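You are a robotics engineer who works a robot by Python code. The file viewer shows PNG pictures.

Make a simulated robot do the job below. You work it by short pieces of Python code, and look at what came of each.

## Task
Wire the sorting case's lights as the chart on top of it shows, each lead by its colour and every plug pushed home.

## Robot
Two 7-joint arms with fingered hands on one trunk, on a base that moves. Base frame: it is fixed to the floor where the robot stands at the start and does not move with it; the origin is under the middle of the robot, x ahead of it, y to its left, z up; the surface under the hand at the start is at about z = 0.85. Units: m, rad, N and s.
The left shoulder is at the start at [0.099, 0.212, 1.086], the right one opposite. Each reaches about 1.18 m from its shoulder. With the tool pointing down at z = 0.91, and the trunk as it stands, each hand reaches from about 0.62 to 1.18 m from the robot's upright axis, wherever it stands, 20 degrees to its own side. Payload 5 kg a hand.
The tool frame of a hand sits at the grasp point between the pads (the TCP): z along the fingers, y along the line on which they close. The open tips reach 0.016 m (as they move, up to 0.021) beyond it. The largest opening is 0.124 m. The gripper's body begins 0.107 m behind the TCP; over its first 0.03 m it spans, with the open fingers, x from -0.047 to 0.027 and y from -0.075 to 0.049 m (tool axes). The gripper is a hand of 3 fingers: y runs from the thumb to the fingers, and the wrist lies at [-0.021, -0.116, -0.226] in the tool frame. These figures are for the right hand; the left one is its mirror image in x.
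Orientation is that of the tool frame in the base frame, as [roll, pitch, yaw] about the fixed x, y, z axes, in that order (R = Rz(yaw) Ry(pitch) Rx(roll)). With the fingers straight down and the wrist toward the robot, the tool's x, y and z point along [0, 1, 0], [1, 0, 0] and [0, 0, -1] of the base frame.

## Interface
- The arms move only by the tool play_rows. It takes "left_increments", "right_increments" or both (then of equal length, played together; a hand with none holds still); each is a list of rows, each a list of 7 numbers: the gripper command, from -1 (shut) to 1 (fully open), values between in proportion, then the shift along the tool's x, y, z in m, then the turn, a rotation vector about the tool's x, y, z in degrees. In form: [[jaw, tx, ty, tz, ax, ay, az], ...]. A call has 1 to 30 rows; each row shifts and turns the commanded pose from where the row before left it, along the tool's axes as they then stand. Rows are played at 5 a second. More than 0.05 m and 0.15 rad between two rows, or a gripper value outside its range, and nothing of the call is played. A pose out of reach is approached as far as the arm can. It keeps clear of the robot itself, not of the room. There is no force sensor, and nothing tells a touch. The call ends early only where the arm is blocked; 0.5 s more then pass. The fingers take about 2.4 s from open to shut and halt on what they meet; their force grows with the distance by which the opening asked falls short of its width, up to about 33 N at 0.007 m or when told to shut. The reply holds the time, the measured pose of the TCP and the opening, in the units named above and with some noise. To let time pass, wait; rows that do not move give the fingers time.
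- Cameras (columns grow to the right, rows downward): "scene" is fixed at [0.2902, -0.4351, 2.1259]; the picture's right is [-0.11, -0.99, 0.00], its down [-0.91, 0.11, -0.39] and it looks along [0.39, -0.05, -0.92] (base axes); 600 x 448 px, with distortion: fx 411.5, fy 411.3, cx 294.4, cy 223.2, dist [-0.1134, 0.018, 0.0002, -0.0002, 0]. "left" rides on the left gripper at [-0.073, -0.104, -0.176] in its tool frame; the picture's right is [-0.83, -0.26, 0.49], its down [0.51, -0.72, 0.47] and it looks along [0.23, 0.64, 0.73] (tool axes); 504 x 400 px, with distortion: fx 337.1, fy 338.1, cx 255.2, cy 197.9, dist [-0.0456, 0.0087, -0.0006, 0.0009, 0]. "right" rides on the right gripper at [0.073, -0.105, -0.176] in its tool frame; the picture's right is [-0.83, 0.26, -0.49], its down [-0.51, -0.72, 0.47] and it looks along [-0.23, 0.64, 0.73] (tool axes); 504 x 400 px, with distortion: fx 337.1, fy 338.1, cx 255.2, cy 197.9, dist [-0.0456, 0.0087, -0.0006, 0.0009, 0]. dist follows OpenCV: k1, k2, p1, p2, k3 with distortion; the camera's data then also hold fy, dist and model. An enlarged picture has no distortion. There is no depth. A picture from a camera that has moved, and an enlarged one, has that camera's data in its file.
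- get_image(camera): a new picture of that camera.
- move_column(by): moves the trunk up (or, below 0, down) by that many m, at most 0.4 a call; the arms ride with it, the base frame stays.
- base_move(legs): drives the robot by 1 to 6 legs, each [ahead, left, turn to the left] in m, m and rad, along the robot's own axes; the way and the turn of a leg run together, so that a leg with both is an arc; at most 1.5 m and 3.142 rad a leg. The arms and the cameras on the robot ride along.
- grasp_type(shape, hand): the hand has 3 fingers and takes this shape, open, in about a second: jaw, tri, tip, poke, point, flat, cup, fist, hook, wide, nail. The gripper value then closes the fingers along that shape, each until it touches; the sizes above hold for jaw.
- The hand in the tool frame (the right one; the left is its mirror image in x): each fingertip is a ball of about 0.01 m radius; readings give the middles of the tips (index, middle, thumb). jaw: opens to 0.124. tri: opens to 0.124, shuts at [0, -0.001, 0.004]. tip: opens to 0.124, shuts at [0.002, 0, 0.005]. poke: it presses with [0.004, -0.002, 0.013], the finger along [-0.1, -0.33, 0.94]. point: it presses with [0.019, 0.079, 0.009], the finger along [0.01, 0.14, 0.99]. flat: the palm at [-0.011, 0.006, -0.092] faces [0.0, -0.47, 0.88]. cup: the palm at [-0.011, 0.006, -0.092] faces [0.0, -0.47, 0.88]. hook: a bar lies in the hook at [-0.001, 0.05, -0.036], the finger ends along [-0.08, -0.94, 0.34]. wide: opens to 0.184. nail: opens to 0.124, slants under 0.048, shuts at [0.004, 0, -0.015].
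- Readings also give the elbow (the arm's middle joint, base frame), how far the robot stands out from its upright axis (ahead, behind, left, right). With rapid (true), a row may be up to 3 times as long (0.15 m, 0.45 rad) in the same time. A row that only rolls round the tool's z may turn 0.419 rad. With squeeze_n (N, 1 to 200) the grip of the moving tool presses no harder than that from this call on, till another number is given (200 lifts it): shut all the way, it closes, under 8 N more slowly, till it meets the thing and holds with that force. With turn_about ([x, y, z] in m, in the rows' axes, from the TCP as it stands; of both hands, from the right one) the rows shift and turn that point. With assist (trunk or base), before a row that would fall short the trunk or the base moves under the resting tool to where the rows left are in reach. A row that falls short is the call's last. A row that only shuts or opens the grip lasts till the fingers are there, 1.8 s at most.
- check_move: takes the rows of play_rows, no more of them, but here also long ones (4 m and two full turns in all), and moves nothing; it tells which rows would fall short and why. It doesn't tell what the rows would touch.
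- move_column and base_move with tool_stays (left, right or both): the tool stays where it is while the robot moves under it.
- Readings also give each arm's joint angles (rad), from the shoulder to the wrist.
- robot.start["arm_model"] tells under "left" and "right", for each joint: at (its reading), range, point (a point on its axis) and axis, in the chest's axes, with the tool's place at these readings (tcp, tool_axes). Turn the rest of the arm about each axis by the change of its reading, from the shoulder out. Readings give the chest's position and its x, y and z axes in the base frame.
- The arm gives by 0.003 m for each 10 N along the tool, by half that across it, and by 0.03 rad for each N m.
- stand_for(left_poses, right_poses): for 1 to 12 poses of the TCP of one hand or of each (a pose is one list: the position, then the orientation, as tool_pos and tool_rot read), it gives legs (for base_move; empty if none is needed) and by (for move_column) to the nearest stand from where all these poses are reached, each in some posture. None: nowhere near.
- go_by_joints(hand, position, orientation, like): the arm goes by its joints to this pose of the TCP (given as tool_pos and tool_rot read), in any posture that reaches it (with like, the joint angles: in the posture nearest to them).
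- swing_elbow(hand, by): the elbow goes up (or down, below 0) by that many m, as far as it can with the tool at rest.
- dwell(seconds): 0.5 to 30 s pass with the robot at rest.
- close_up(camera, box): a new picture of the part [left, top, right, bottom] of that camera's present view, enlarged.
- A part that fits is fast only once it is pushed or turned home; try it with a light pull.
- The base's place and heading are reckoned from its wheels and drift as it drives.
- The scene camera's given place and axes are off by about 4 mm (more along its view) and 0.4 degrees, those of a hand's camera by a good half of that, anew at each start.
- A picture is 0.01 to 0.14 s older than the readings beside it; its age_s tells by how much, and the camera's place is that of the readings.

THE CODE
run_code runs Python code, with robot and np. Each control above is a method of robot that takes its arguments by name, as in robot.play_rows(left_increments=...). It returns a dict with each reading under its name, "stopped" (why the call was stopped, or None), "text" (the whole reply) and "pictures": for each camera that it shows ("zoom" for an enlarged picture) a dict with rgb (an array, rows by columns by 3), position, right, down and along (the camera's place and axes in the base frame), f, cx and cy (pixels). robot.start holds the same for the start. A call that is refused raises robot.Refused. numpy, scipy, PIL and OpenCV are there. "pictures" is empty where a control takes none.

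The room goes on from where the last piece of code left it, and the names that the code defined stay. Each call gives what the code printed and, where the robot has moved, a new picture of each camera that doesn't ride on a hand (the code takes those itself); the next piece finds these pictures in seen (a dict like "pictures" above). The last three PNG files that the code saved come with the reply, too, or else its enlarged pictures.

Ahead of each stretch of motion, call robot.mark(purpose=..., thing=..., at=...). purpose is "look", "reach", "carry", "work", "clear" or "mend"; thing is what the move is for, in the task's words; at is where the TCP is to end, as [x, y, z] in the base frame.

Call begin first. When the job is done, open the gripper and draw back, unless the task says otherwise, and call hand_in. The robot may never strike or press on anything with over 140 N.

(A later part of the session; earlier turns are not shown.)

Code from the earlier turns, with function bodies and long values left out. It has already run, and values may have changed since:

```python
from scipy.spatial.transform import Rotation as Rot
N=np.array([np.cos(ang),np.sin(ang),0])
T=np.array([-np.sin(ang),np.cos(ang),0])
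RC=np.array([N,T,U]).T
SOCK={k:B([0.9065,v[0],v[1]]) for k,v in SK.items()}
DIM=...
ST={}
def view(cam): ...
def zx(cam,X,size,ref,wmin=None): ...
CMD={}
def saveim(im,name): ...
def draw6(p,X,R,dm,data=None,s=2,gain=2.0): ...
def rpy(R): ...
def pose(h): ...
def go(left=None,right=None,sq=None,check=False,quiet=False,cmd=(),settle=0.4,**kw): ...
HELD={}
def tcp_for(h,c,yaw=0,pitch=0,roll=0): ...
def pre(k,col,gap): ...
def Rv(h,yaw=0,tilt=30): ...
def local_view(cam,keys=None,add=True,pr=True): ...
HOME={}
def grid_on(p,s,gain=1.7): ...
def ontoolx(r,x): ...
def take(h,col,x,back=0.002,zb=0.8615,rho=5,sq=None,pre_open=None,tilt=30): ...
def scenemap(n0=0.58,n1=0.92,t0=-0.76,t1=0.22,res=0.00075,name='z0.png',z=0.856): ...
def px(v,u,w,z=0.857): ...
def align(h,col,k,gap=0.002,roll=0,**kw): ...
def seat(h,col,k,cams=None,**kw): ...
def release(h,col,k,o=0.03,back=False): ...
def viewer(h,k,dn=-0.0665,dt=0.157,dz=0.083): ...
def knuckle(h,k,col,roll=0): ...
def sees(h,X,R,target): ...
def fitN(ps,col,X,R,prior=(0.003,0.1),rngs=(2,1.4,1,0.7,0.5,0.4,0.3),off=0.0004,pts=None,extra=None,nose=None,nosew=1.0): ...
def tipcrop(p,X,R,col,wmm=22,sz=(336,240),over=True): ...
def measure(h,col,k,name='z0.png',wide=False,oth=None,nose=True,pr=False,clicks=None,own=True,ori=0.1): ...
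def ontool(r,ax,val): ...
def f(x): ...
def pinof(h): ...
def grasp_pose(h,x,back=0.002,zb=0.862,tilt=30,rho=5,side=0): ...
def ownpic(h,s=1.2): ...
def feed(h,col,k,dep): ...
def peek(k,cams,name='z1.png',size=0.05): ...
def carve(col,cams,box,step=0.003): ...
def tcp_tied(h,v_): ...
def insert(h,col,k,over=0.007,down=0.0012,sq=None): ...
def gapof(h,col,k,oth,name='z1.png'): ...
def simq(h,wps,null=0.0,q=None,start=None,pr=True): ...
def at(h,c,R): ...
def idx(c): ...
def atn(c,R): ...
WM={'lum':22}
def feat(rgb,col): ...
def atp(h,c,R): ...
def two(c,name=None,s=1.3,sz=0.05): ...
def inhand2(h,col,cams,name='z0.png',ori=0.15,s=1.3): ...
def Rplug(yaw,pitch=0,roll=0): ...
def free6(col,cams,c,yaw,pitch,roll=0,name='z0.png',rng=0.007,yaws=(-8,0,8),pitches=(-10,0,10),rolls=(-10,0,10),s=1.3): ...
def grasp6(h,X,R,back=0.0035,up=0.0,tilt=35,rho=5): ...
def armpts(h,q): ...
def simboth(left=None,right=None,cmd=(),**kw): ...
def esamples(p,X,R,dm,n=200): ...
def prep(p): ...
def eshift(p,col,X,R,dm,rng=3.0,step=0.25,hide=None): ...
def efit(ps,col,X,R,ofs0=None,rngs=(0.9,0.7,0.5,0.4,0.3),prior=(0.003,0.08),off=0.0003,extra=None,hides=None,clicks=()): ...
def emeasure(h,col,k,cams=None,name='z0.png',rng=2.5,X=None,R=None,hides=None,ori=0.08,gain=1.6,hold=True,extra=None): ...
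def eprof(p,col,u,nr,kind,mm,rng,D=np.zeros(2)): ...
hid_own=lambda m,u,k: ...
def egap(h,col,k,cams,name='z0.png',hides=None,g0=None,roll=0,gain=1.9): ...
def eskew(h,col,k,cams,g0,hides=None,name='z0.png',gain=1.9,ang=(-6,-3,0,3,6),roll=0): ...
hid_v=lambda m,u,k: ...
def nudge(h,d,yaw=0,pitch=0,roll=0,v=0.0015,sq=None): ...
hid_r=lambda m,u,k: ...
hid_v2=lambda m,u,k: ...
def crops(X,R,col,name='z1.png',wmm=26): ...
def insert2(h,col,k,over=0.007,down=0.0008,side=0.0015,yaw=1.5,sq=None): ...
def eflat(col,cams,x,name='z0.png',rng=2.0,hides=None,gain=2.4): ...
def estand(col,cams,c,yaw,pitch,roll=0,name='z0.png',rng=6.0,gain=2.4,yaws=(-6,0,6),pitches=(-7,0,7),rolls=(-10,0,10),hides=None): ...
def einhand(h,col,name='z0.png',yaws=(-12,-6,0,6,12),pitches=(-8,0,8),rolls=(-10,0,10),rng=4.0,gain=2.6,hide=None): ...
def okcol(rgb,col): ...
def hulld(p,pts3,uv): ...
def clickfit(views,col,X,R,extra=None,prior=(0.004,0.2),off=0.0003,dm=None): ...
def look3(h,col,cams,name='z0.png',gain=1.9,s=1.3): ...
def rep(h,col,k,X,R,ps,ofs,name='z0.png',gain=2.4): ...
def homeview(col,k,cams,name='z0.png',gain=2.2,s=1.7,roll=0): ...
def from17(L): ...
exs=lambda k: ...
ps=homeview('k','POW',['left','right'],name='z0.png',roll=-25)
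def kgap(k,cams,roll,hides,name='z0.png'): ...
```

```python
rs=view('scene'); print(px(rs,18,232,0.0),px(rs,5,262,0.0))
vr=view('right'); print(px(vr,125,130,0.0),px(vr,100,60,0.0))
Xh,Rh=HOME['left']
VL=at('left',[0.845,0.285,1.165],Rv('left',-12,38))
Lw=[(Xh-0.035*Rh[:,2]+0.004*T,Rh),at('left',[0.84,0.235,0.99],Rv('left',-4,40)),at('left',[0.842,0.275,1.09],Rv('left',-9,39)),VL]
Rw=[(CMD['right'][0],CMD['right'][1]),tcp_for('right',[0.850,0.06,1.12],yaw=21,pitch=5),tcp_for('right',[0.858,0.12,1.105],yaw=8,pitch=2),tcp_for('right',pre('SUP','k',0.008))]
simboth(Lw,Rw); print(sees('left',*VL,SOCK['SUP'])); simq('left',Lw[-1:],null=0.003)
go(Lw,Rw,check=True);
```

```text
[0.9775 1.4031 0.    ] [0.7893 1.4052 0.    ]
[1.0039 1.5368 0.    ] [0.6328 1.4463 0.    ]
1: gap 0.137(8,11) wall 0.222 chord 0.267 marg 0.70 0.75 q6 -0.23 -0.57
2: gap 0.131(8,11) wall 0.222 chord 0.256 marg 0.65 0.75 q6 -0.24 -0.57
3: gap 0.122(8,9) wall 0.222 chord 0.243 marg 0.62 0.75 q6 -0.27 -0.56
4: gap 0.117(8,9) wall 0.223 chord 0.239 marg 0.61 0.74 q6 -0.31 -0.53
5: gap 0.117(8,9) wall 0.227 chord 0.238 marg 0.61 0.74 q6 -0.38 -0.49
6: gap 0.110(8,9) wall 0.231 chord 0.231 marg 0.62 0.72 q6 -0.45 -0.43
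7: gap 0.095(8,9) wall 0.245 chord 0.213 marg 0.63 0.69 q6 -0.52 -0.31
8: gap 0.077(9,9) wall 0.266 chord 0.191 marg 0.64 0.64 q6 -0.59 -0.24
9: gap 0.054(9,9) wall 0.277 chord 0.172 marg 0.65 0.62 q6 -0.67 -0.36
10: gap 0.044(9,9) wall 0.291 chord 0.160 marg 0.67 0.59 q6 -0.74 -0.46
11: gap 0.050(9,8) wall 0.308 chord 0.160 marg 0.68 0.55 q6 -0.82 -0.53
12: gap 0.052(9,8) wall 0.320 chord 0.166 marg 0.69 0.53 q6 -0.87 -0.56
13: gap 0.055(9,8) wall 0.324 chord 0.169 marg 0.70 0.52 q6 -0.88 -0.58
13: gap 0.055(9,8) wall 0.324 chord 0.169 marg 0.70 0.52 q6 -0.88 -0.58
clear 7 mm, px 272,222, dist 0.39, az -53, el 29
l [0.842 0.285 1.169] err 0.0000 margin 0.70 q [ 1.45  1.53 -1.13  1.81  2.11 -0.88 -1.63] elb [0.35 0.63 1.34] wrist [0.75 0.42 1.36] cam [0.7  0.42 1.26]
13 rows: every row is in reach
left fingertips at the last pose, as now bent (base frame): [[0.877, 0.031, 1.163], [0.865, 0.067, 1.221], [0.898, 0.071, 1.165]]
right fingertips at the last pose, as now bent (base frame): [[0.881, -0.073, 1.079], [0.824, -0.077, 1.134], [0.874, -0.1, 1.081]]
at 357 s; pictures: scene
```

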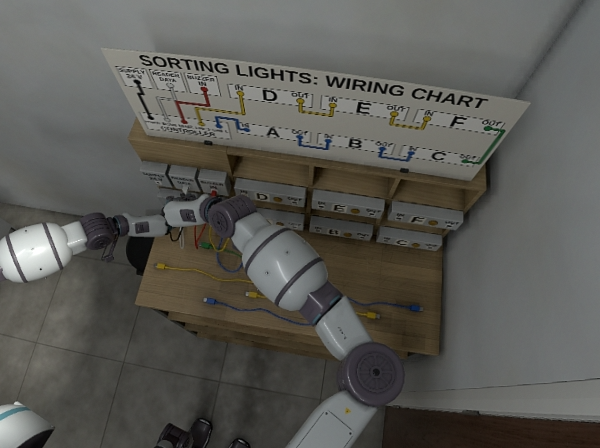

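```python
VL=at('left',[0.845,0.305,1.19],Rv('left',-14,43)); print(sees('left',*VL,SOCK['SUP']))
Lw=[(Xh-0.035*Rh[:,2]+0.004*T,Rh),at('left',[0.84,0.25,0.99],Rv('left',-4,41)),at('left',[0.842,0.297,1.10],Rv('left',-10,42)),VL]
robot.mark(purpose='carry',thing='black plug to SUPPLY 24 V',at=Rw[-1][0].tolist())
go(Lw,Rw,cmd=('right',),settle=0.5); print(ST['right_fingertips'])
ps,X,R=look3('right','k',['right','left','scene'],name='z2.png',gain=2.2,s=1.0); saveim(grid_on(ps[0],2,3.0),'z0.png'); saveim(np.hstack([grid_on(ps[1],2,1.7)[:,200:850],grid_on(ps[2],4,1.5)[500:1292,900:1500]]),'z1.png')
```

```text
clear 22 mm, px 292,212, dist 0.41, az -55, el 28
l 15 rows; err mm [ 0.5  0.3 -0.6] deg [ 0.03 -0.13 -0.11] open 0.0245 q [ 1.29  1.58 -0.97  1.81  2.2  -0.86 -1.78] elb [0.33 0.64 1.34]
r 15 rows; err mm [ 2.1 -2.1  0.1] deg [ 0.02 -0.44 -0.15] open 0.0046 q [ 1.6   0.12 -1.55  1.59  0.58 -0.58 -0.27] elb [ 0.49 -0.37  1.23]
[[0.0034, 0.0123, 0.0058], [-0.0124, -0.0022, -0.0707], [-0.0015, -0.0137, 0.0042]]
at 360 s; pictures: scene, z2.png, z0.png, z1.png
```

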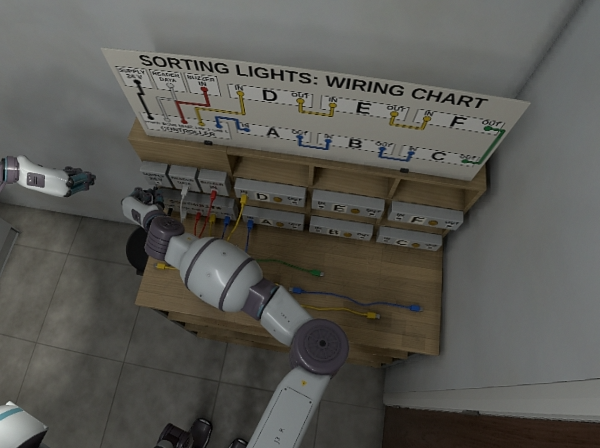

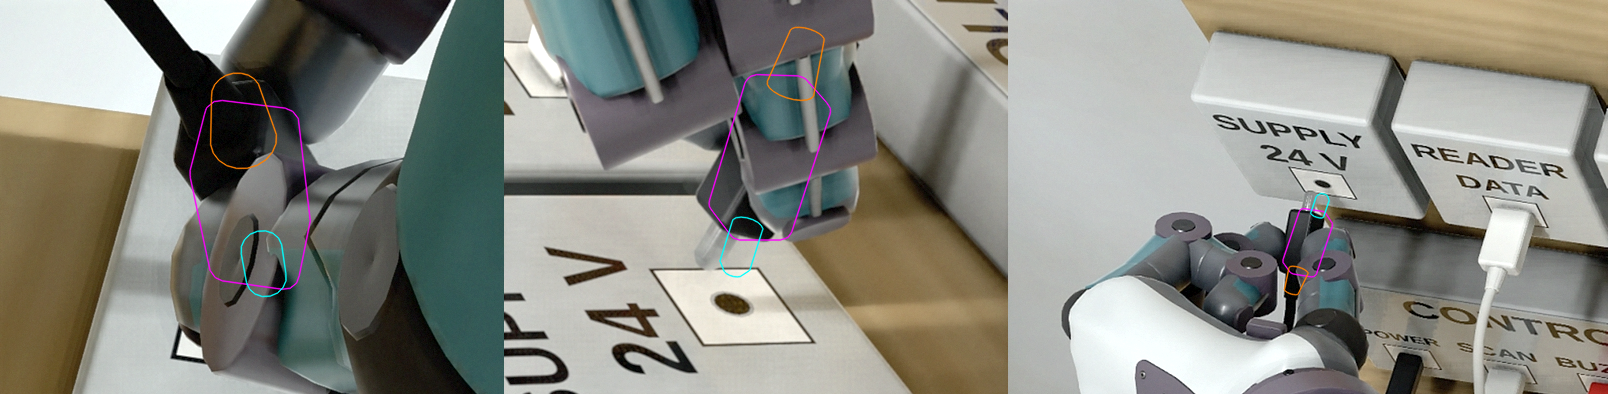

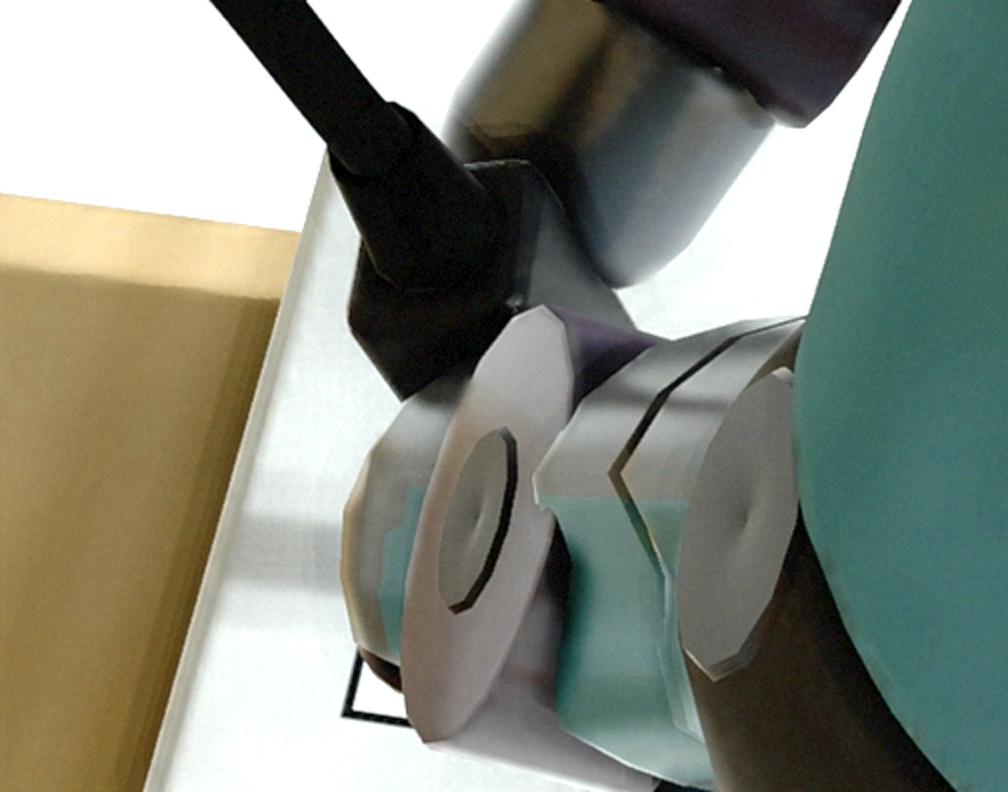

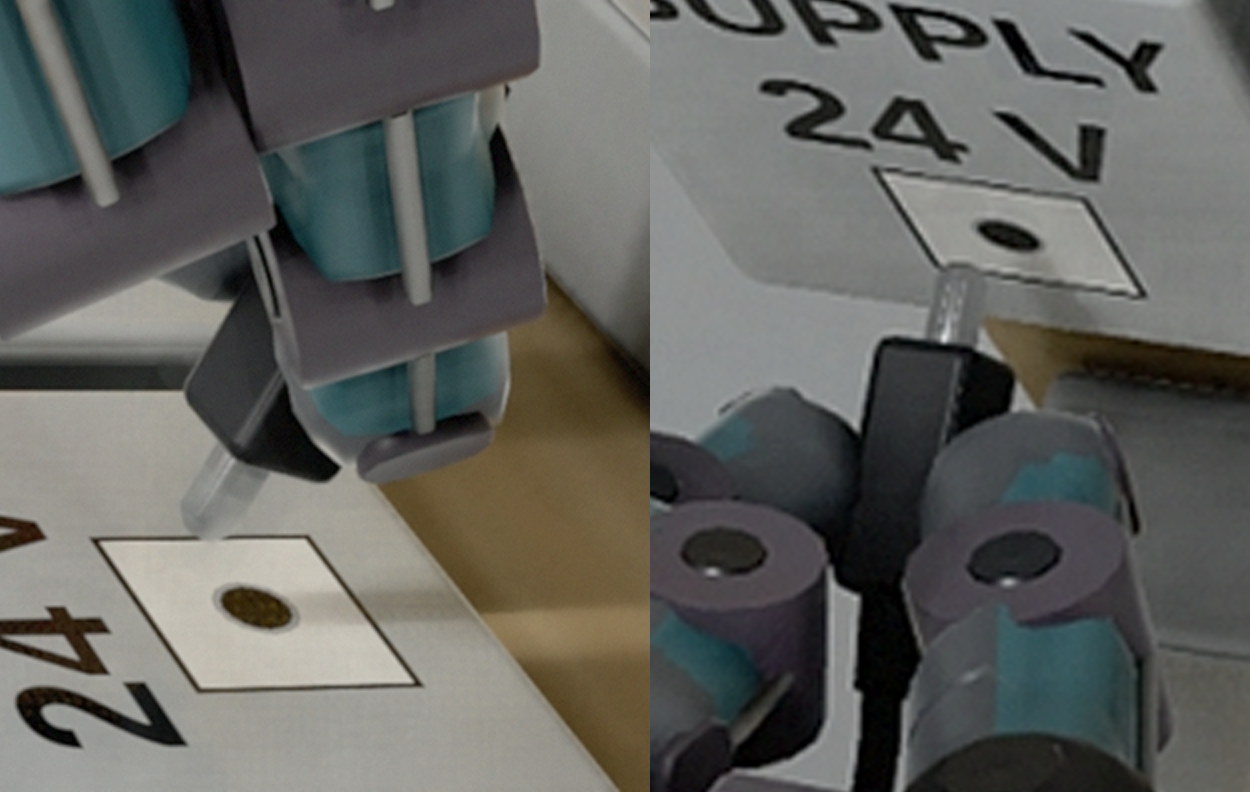

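```python
def sh(L,dx,dy=0): return [(u+dx,v+dy) for u,v in L]
Xt,Rt=pose('right'); tp=Xt+np.array(ST['right_fingertips'])[[0,2]]@Rt.T
c0=dict(b=[(349,318),(359,255),(400,398),(470,164),(522,160),(545,180),(636,328),(619,294)],r=[(328,152),(345,205),(359,243),(395,101),(420,120),(462,161)])
c1=dict(b=sh([(185,390),(205,355),(236,300),(210,430),(262,468),(326,482),(341,467)],200),n=sh([(212,452),(184,503),(184,522),(205,538),(232,528),(262,480)],200))
c2=dict(b=sh([(877,345),(868,400),(841,568),(900,337),(965,346),(1013,370),(1011,400)],250,500),n=sh([(926,333),(935,278),(960,263),(984,282),(978,338)],250,500),r=sh([(861,600),(858,688),(908,688)],250,500))
X,R,ofs=clickfit([(ps[0],2,c0),(ps[1],2,c1),(ps[2],4,c2)],'k',X,R@Rot.from_euler('y',-12,degrees=True).as_matrix(),extra=lambda X,R:[(tp.mean(0)-X)@R[:,1]/0.002],off=0.0003)
rep('right','k','SUP',X,R,ps,ofs)
```

```text
res [-2.8, -1.6, -0.7, 0.3, 1.5, -1.1, -1.6, -0.1, -0.1, 1.4, 2.9, 0.1, -0.0, 1.4, 1.6, -1.5, -0.4, 1.2, 1.5, 0.2, -0.8, -1.2, -2.6, -1.9, -2.0, -2.7, -2.5, 1.4, -1.0, -4.3, 0.4, 1.1, 2.3, -0.0, -1.1, 0.1, -1.5, -3.2, -0.6, -0.3, 1.4, -3.4, -0.3] sd [0.22 0.21 0.25 1.23 0.32 0.22]
r SUP [  1.8 -16.9   0.1] tip-sock [-8.2 -0.1  7.5] gap 16.73 tips [[-2.7, 11.1, 2.0], [-0.6, -15.1, 5.2]] [np.float64(0.4), np.float64(0.3), np.float64(0.3)]
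at 360 s; pictures: z0.png
```

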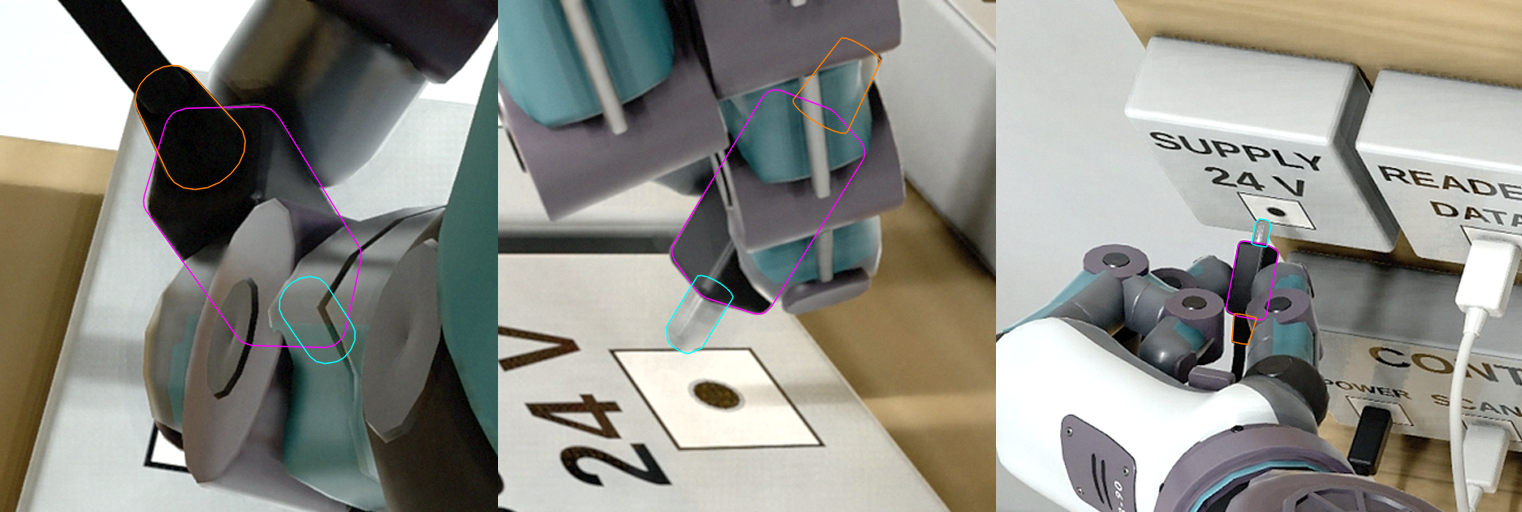

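```python
DIM['black'].update(nw=0.0052,nh=0.0052); knuckle('right','SUP','k')
robot.mark(purpose='work',thing='black plug into SUPPLY 24 V',at=tcp_for('right',pre('SUP','k',-0.0095))[0].tolist())
go(right=[tcp_for('right',pre('SUP','k',0.002),pitch=0.5,roll=1.8)],v=0.004,w=0.07)
ps,X,R=look3('right','k',['right','left','scene'],name='z2.png',gain=2.2,s=1.0); saveim(grid_on(ps[0],2,3.0),'z0.png'); saveim(np.hstack([grid_on(ps[1],2,1.7)[:,200:850],grid_on(ps[2],4,1.5)[500:1292,900:1500]]),'z1.png')
```

```text
knuckle clearance mm [22. 10. 10. 13.] at t,z [0.191 1.147] tool z [ 0.63  0.02 -0.78] y [0.03 1.   0.04]
r 6 rows; err mm [-0.5  2.5 -0.2] deg [ 0.09  0.3  -0.03] open 0.0049 q [ 1.78  0.06 -1.66  1.43  1.22 -0.55 -0.47] elb [ 0.51 -0.35  1.31]
at 362 s; pictures: scene, z2.png, z0.png, z1.png
```

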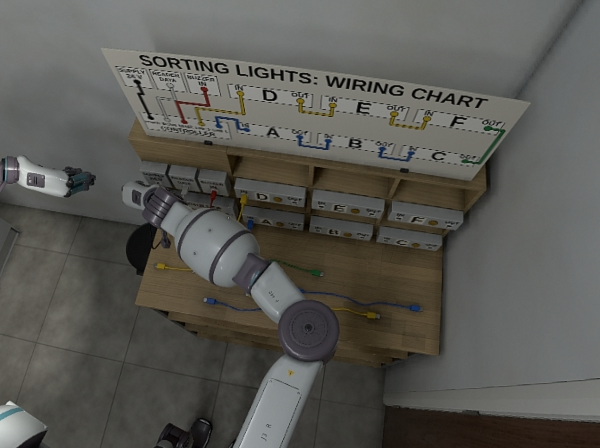

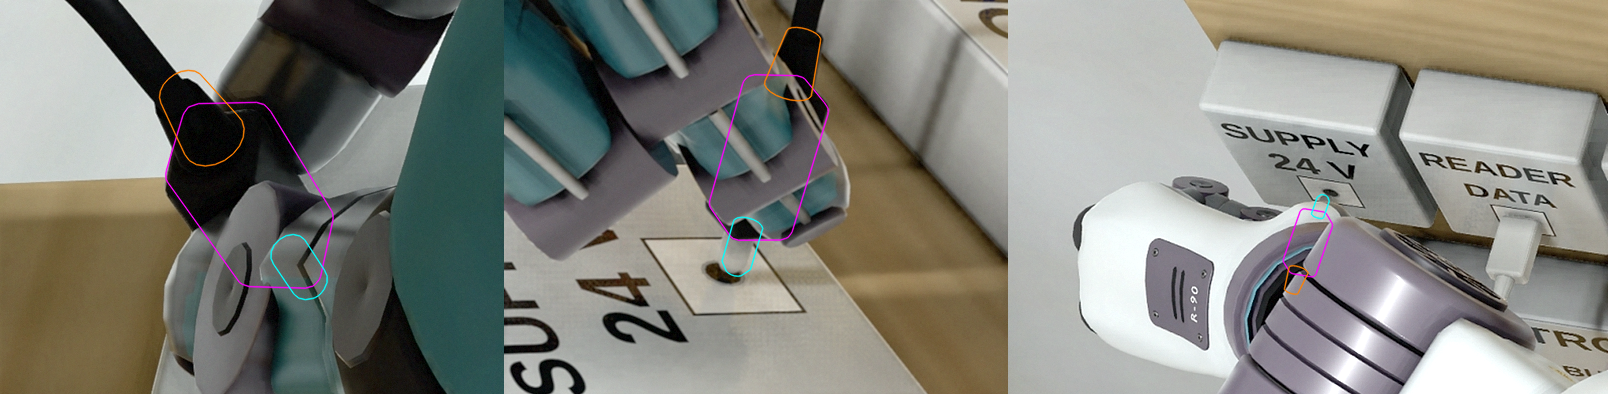

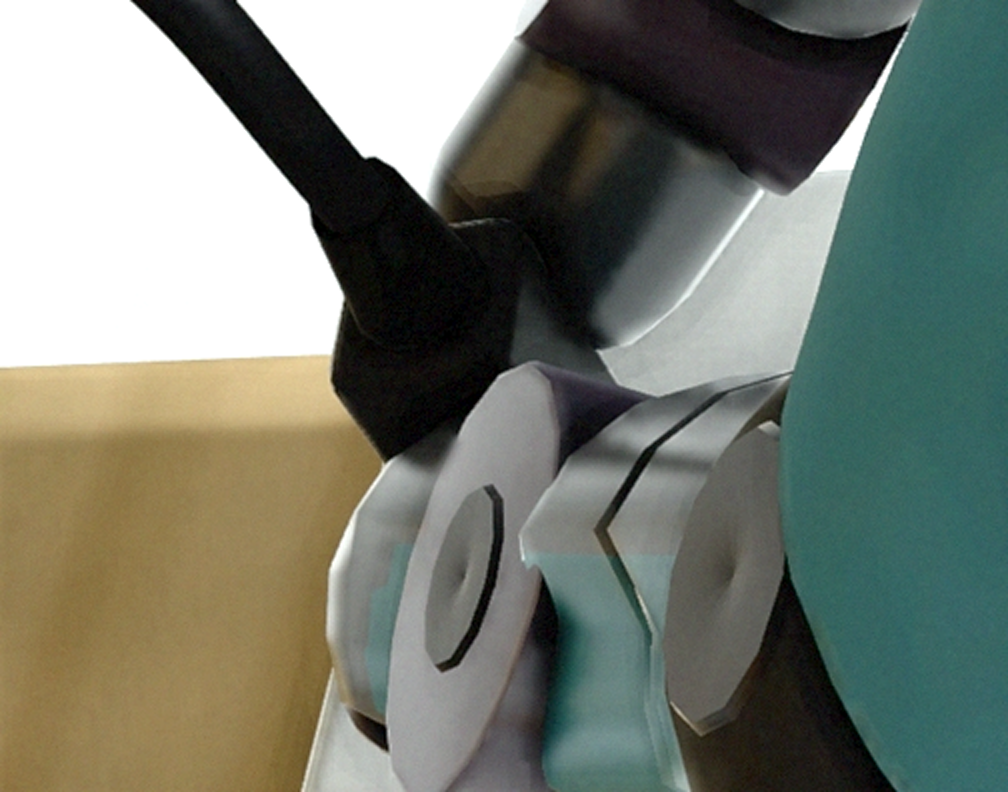

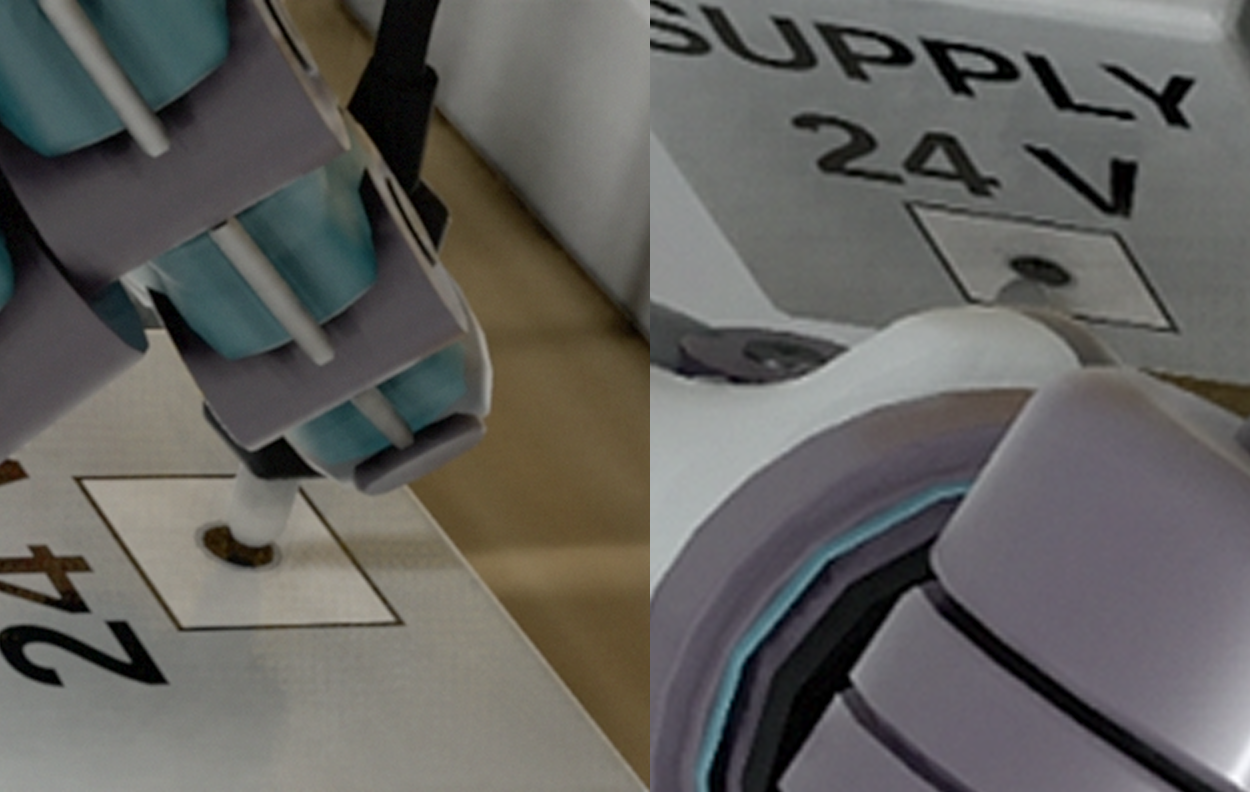

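```python
Xt,Rt=pose('right'); tp=Xt+np.array(ST['right_fingertips'])[[0,2]]@Rt.T
c0=dict(b=[(331,378),(342,312),(383,458),(452,222),(505,218),(528,238),(618,385),(601,351)],r=[(311,210),(327,260),(342,298),(377,157),(402,177),(446,220)])
c1=dict(b=sh([(204,412),(222,440),(255,476),(305,476),(449,220),(442,247),(425,182)],200),n=sh([(240,472),(229,518),(237,539),(258,547),(280,535),(297,487)],200),r=sh([(372,58),(350,105),(438,72),(420,175)],200))
X,R,ofs=clickfit([(ps[0],2,c0),(ps[1],2,c1)],'k',X,R,extra=lambda X,R:[(tp.mean(0)-X)@R[:,1]/0.002],off=0.0003)
rep('right','k','SUP',X,R,ps[:2],ofs)
```

```text
res [-0.2, -0.9, -0.2, 0.4, -0.3, -0.4, -1.5, 0.1, -1.3, 0.8, 2.1, 0.6, 0.3, 1.6, -0.3, 1.9, 1.8, -0.1, -0.9, -0.2, 1.0, -0.1, -1.2, 0.2, 0.5, 0.1, -0.6, 0.4, 0.1, 2.2, 0.5, 0.1] sd [0.29 0.27 0.26 1.5  0.18 0.23]
r SUP [-6.7 -0.6 -1.2] tip-sock [-2.1  1.  -0.2] gap 11.59 tips [[-3.4, 11.7, 4.1], [-2.4, -15.5, 2.8]] [np.float64(0.2), np.float64(0.1)]
at 362 s; pictures: z0.png
```

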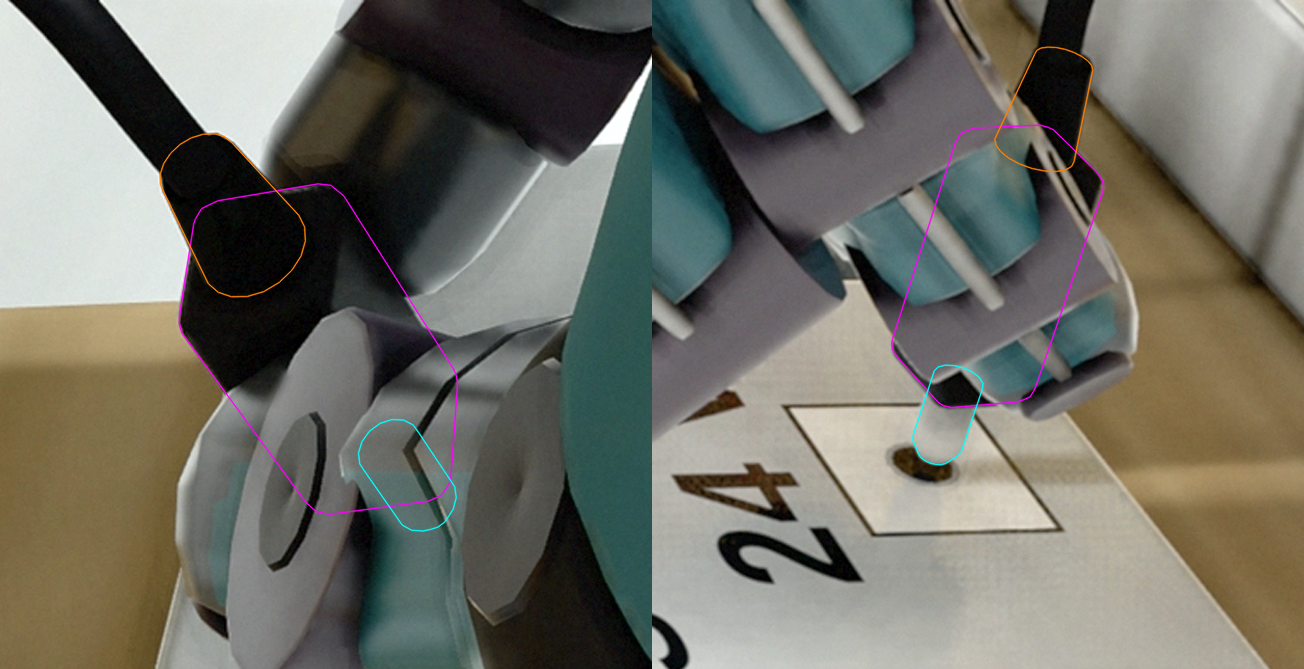

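```python
insert2('right','k','SUP',over=0.008,down=0.0003,side=0.0005,yaw=0,sq=20); print(ST['right_fingertips'])
ps=homeview('k','SUP',['right','left'],name='z2.png',roll=-5); saveim(grid_on(ps[0],2,3.0),'z0.png'); saveim(grid_on(ps[1],2,1.9),'z1.png')
```

```text
r 8 rows; err mm [-9.7  1.7  2.9] deg [-0.05  0.1   0.39] open 0.007 q [ 1.78  0.05 -1.66  1.38  1.28 -0.55 -0.55] elb [ 0.52 -0.34  1.31]
[[0.0036, 0.0119, 0.0048], [-0.0124, -0.0022, -0.0707], [0.0016, -0.0142, 0.0025]]
at 364 s; pictures: scene, z2.png, z0.png, z1.png
```

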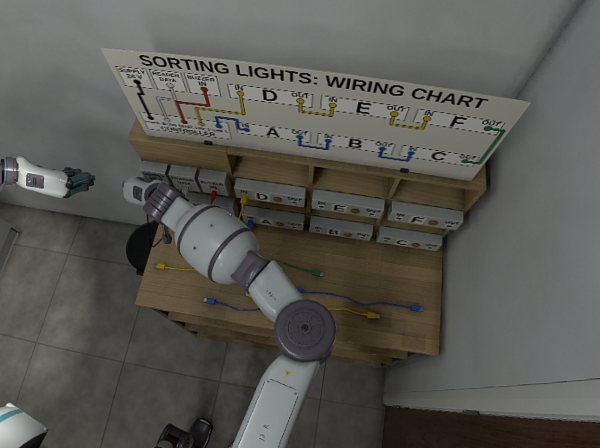

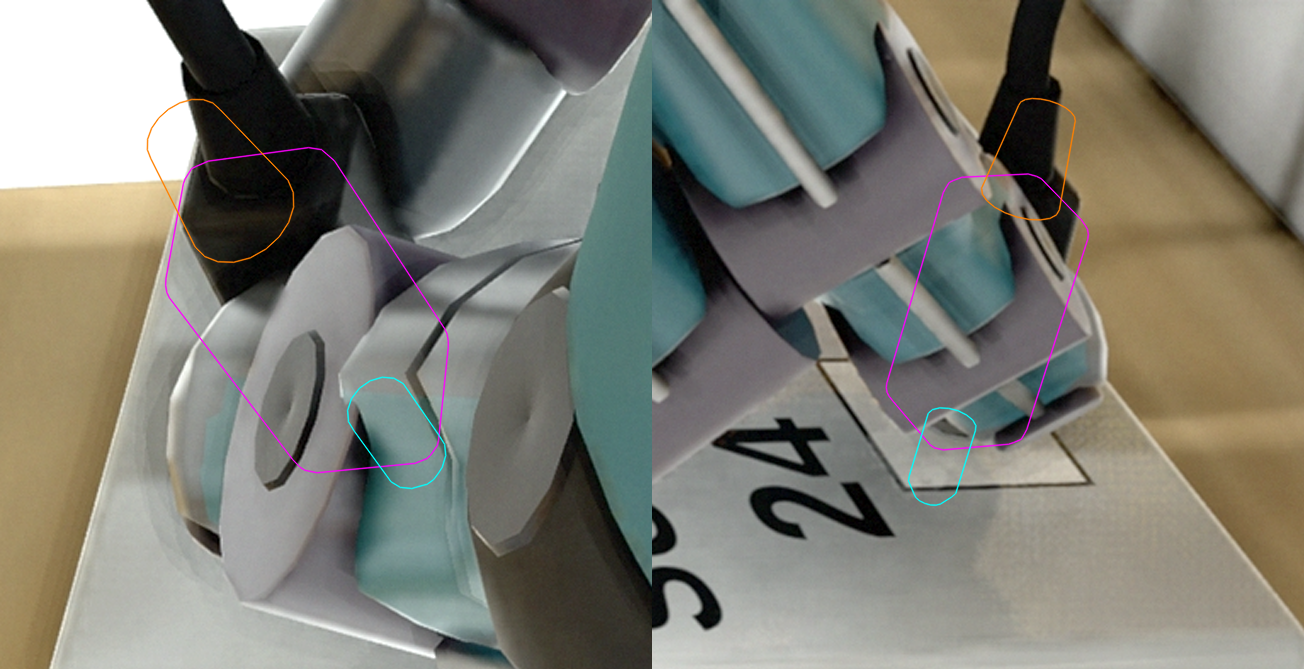

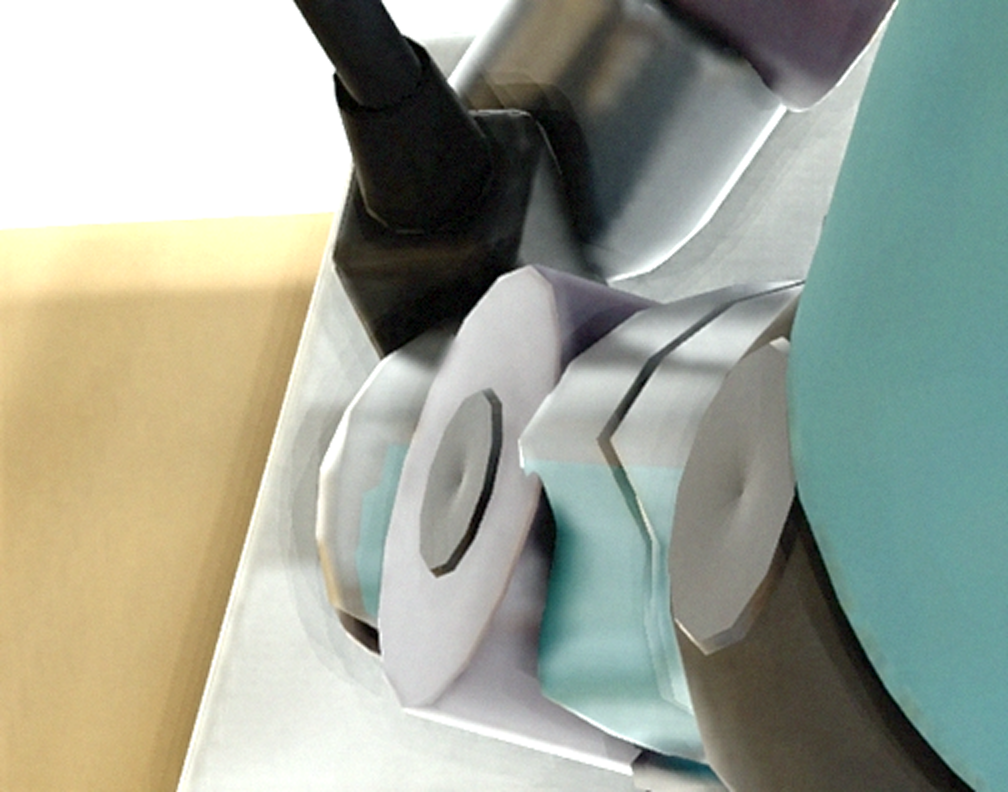

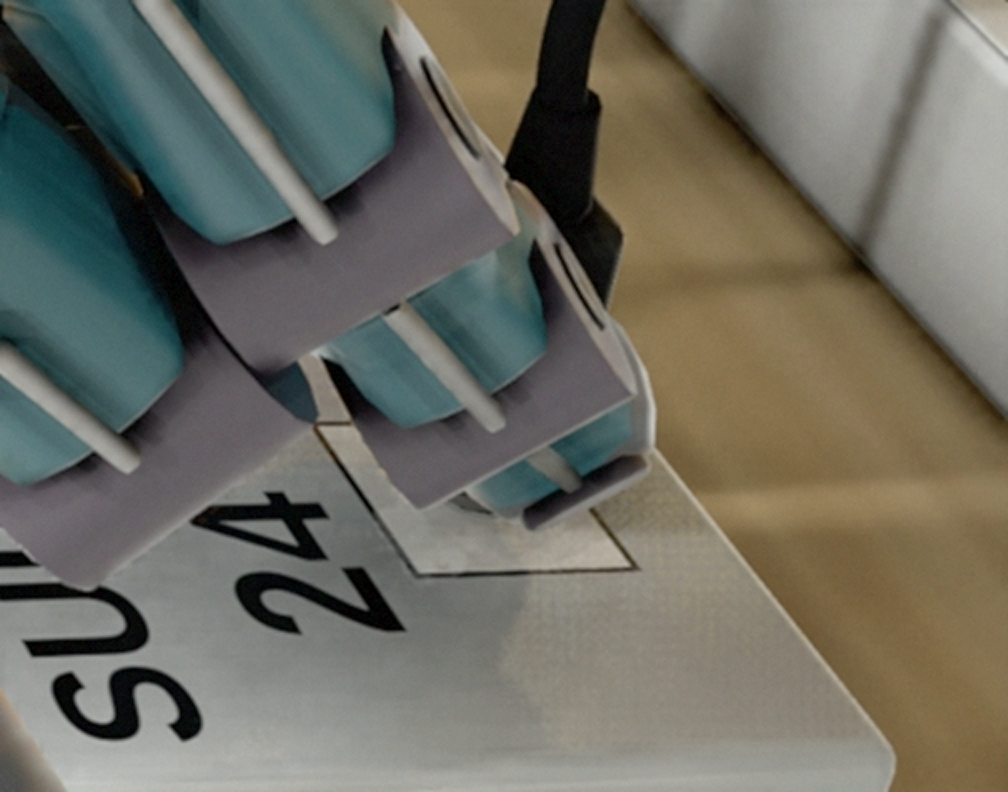

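```python
c0=dict(b=[(334,258),(352,185),(381,355),(472,110),(522,109),(545,130),(603,278)],r=[(334,82),(345,130),(355,170),(410,38),(432,58),(466,106)])
c1=dict(b=[(623,237),(608,303),(598,200)],r=[(535,92),(505,167),(602,100),(594,190)])
X,R,ofs=clickfit([(ps[0],2,c0),(ps[1],2,c1)],'k',SOCK['SUP']-N*0.0165,Rplug(0,0,-4),extra=exs('SUP'),off=0.0003); H_=HELD['right']
rep('right','k','SUP',X,R,ps,ofs,name='z1.png'); HELD['right']=H_; print('centre',((X-SOCK['SUP'])@RC*1e3).round(1))
```

```text
res [0.2, -1.6, -0.7, 0.6, 0.4, 0.6, -1.6, -0.1, 0.5, 1.3, -0.7, 0.1, 0.8, -1.5, -0.6, 0.1, -0.1, -0.1, 0.9, 0.9, -0.4, 0.3] sd [0.29 0.21 0.2  1.63 0.3  0.43]
r SUP [-5.8  5.  -3.7] tip-sock [ 4.8 -0.3 -0. ] gap 4.59 tips [[-2.2, 11.7, 4.8], [-1.0, -14.5, 3.3]] [np.float64(0.1), np.float64(0.2)]
centre [-18.2   1.2   2. ]
at 364 s; pictures: z1.png
```

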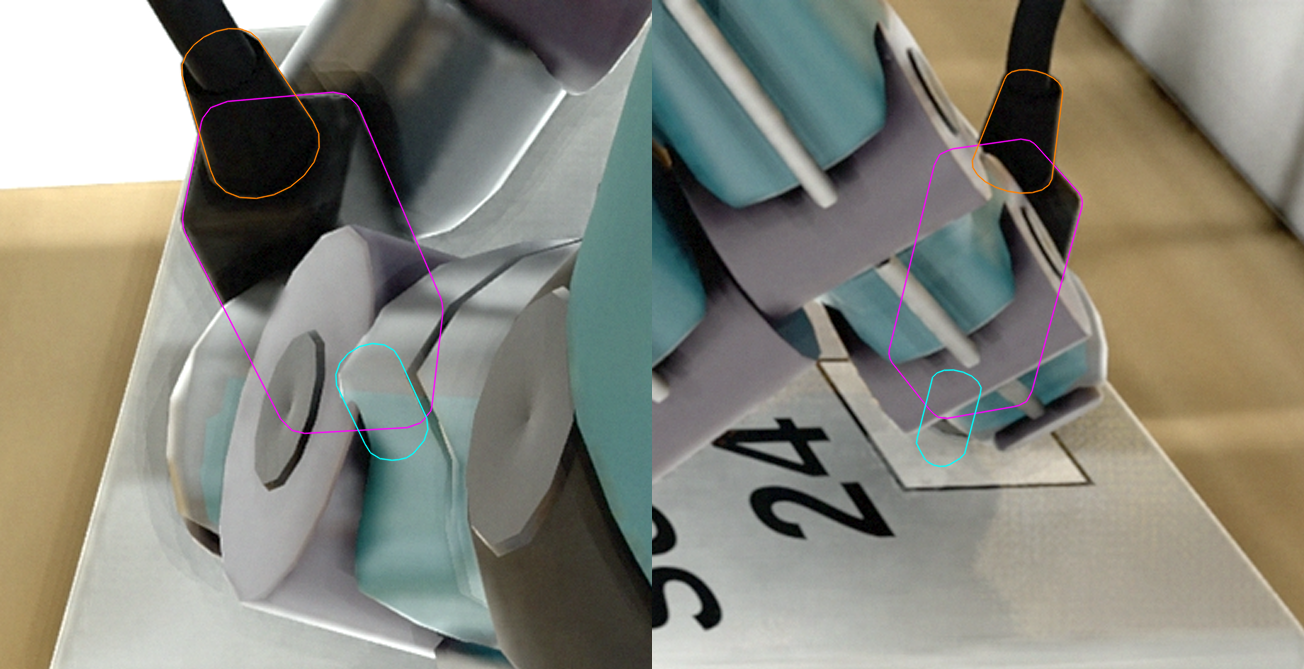

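```python
nudge('right',[0.0028,-0.0018,-0.0028],sq=22); print(ST['right_fingertips'])
ps=homeview('k','SUP',['right','left'],name='z2.png',roll=-5); saveim(grid_on(ps[0],2,3.0),'z0.png'); saveim(grid_on(ps[1],2,1.9),'z1.png')
```

```text
r 3 rows; err mm [-7.2  2.5  3.7] deg [-0.08  0.03  0.19] open 0.0061 q [ 1.78  0.04 -1.66  1.37  1.29 -0.54 -0.56] elb [ 0.52 -0.34  1.31]
[[0.0036, 0.0119, 0.0048], [-0.0124, -0.0022, -0.0707], [0.0, -0.0139, 0.0023]]
at 365 s; pictures: scene, z2.png, z0.png, z1.png
```

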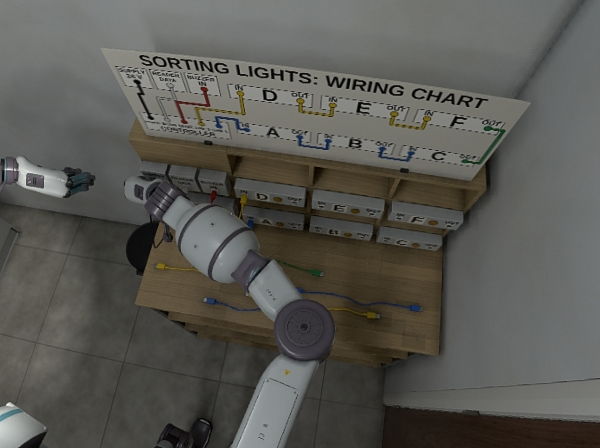

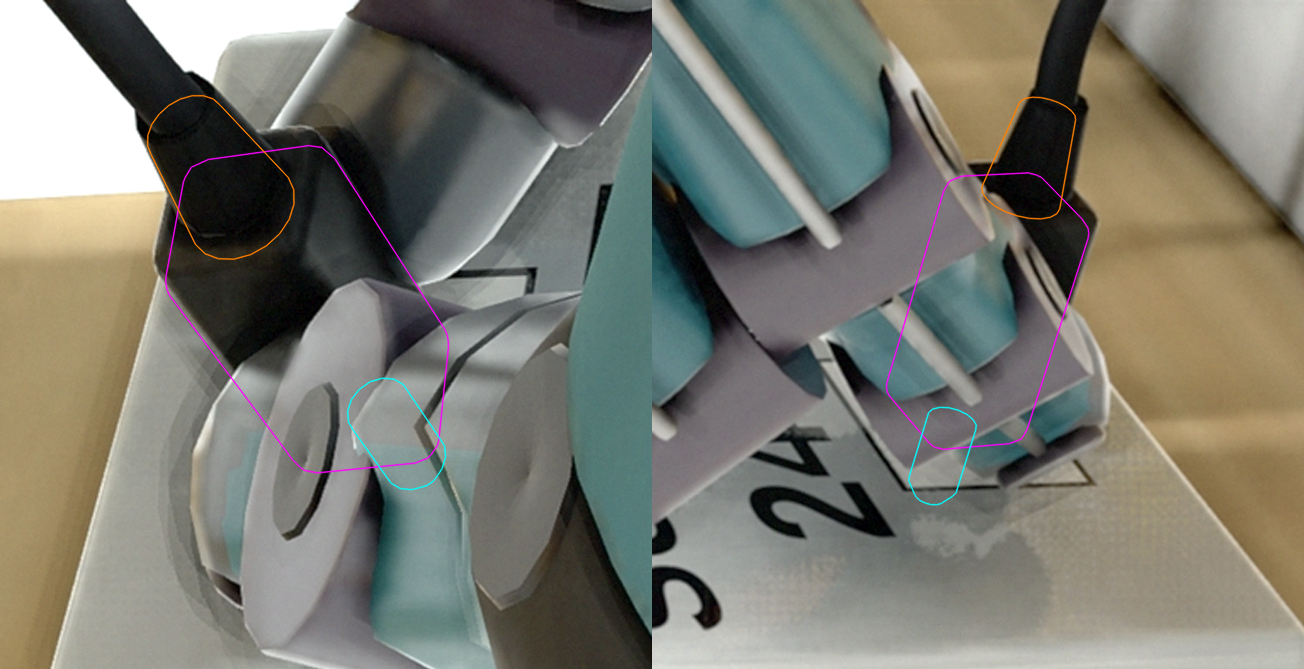

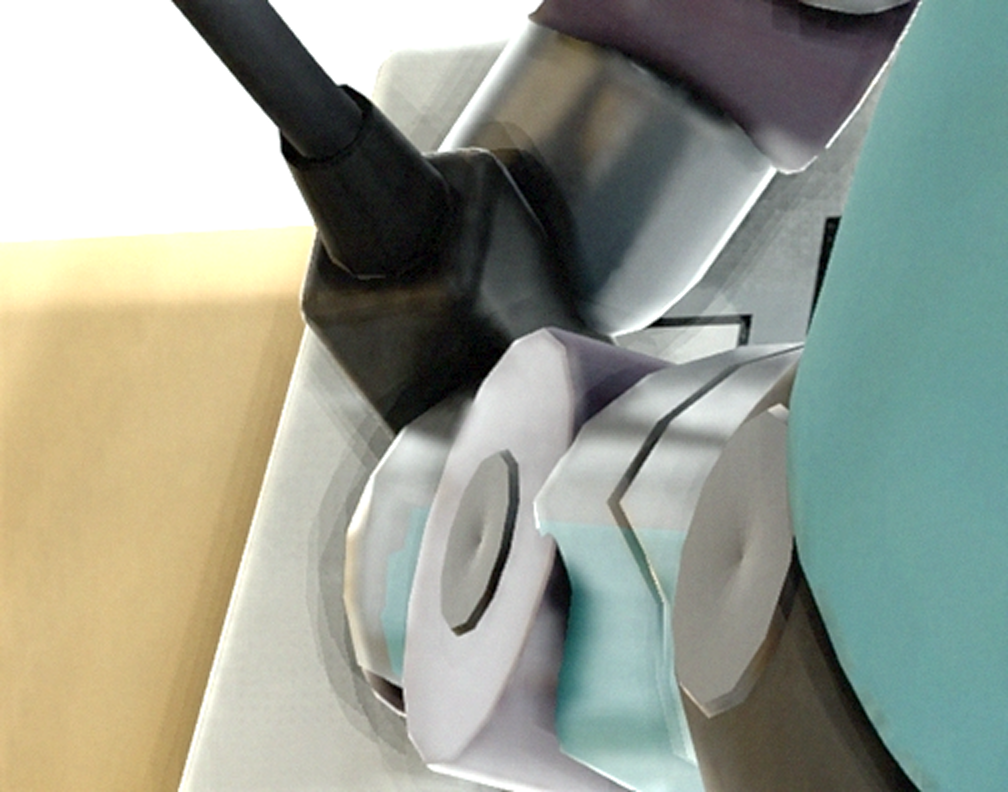

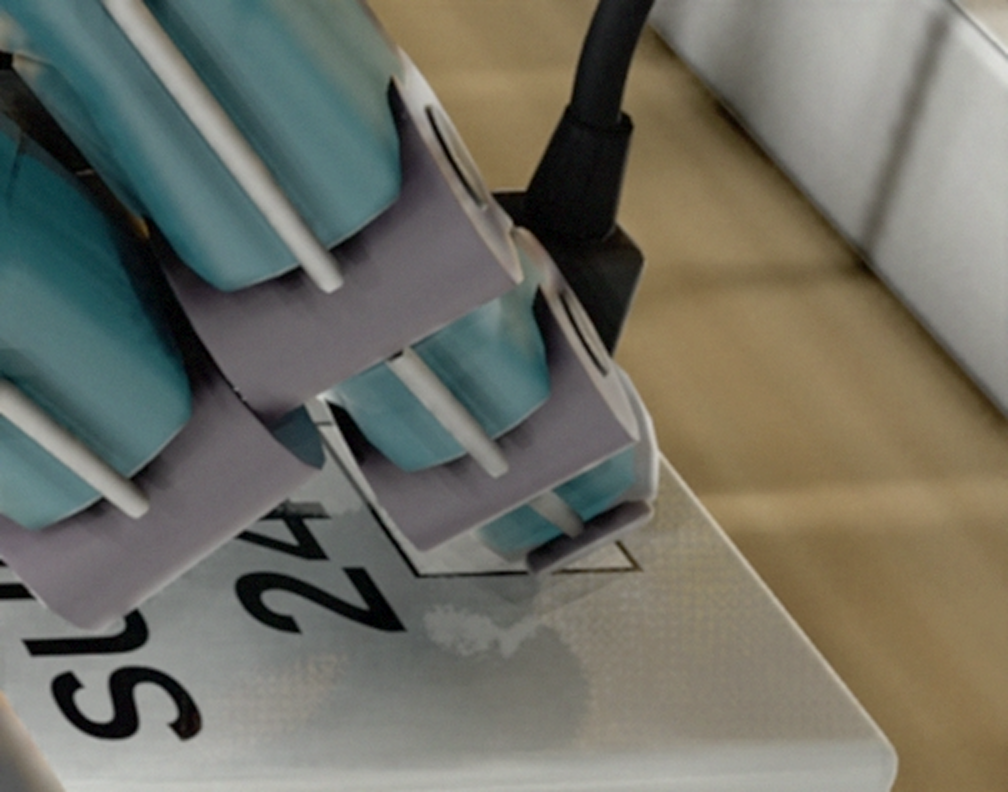

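```python
c0=dict(b=[(301,305),(316,237),(396,432),(340,366),(428,153),(478,148),(502,166),(615,335)],r=[(280,140),(297,190),(316,228),(347,85),(375,105),(420,150)])
c1=dict(b=[(645,262),(617,345),(619,226),(498,191),(522,191)],r=[(568,108),(528,187),(634,122),(617,215)])
X,R,ofs=clickfit([(ps[0],2,c0),(ps[1],2,c1)],'k',SOCK['SUP']-N*0.0145,Rplug(0,0,-4),extra=exs('SUP'),off=0.0003)
rep('right','k','SUP',X,R,ps,ofs,name='z1.png'); HELD['right']=H_; print('centre',((X-SOCK['SUP'])@RC*1e3).round(1))
```

```text
res [0.3, -0.3, -2.0, 0.0, -0.1, -0.3, -1.2, -0.5, -1.0, 1.2, 1.4, 0.0, 0.7, 1.5, -0.2, -0.2, -0.3, 0.0, -0.3, -0.1, 0.8, 0.6, 0.7, -0.2, 0.1] sd [0.28 0.21 0.2  1.89 0.31 0.39]
r SUP [-4.2 -1.3 -0.9] tip-sock [7.8 0.  0.3] gap 1.67 tips [[1.2, 11.7, 4.7], [2.3, -14.5, 5.0]] [np.float64(0.2), np.float64(0.1)]
centre [-15.3   0.4  -0.2]
at 365 s; pictures: z1.png
```

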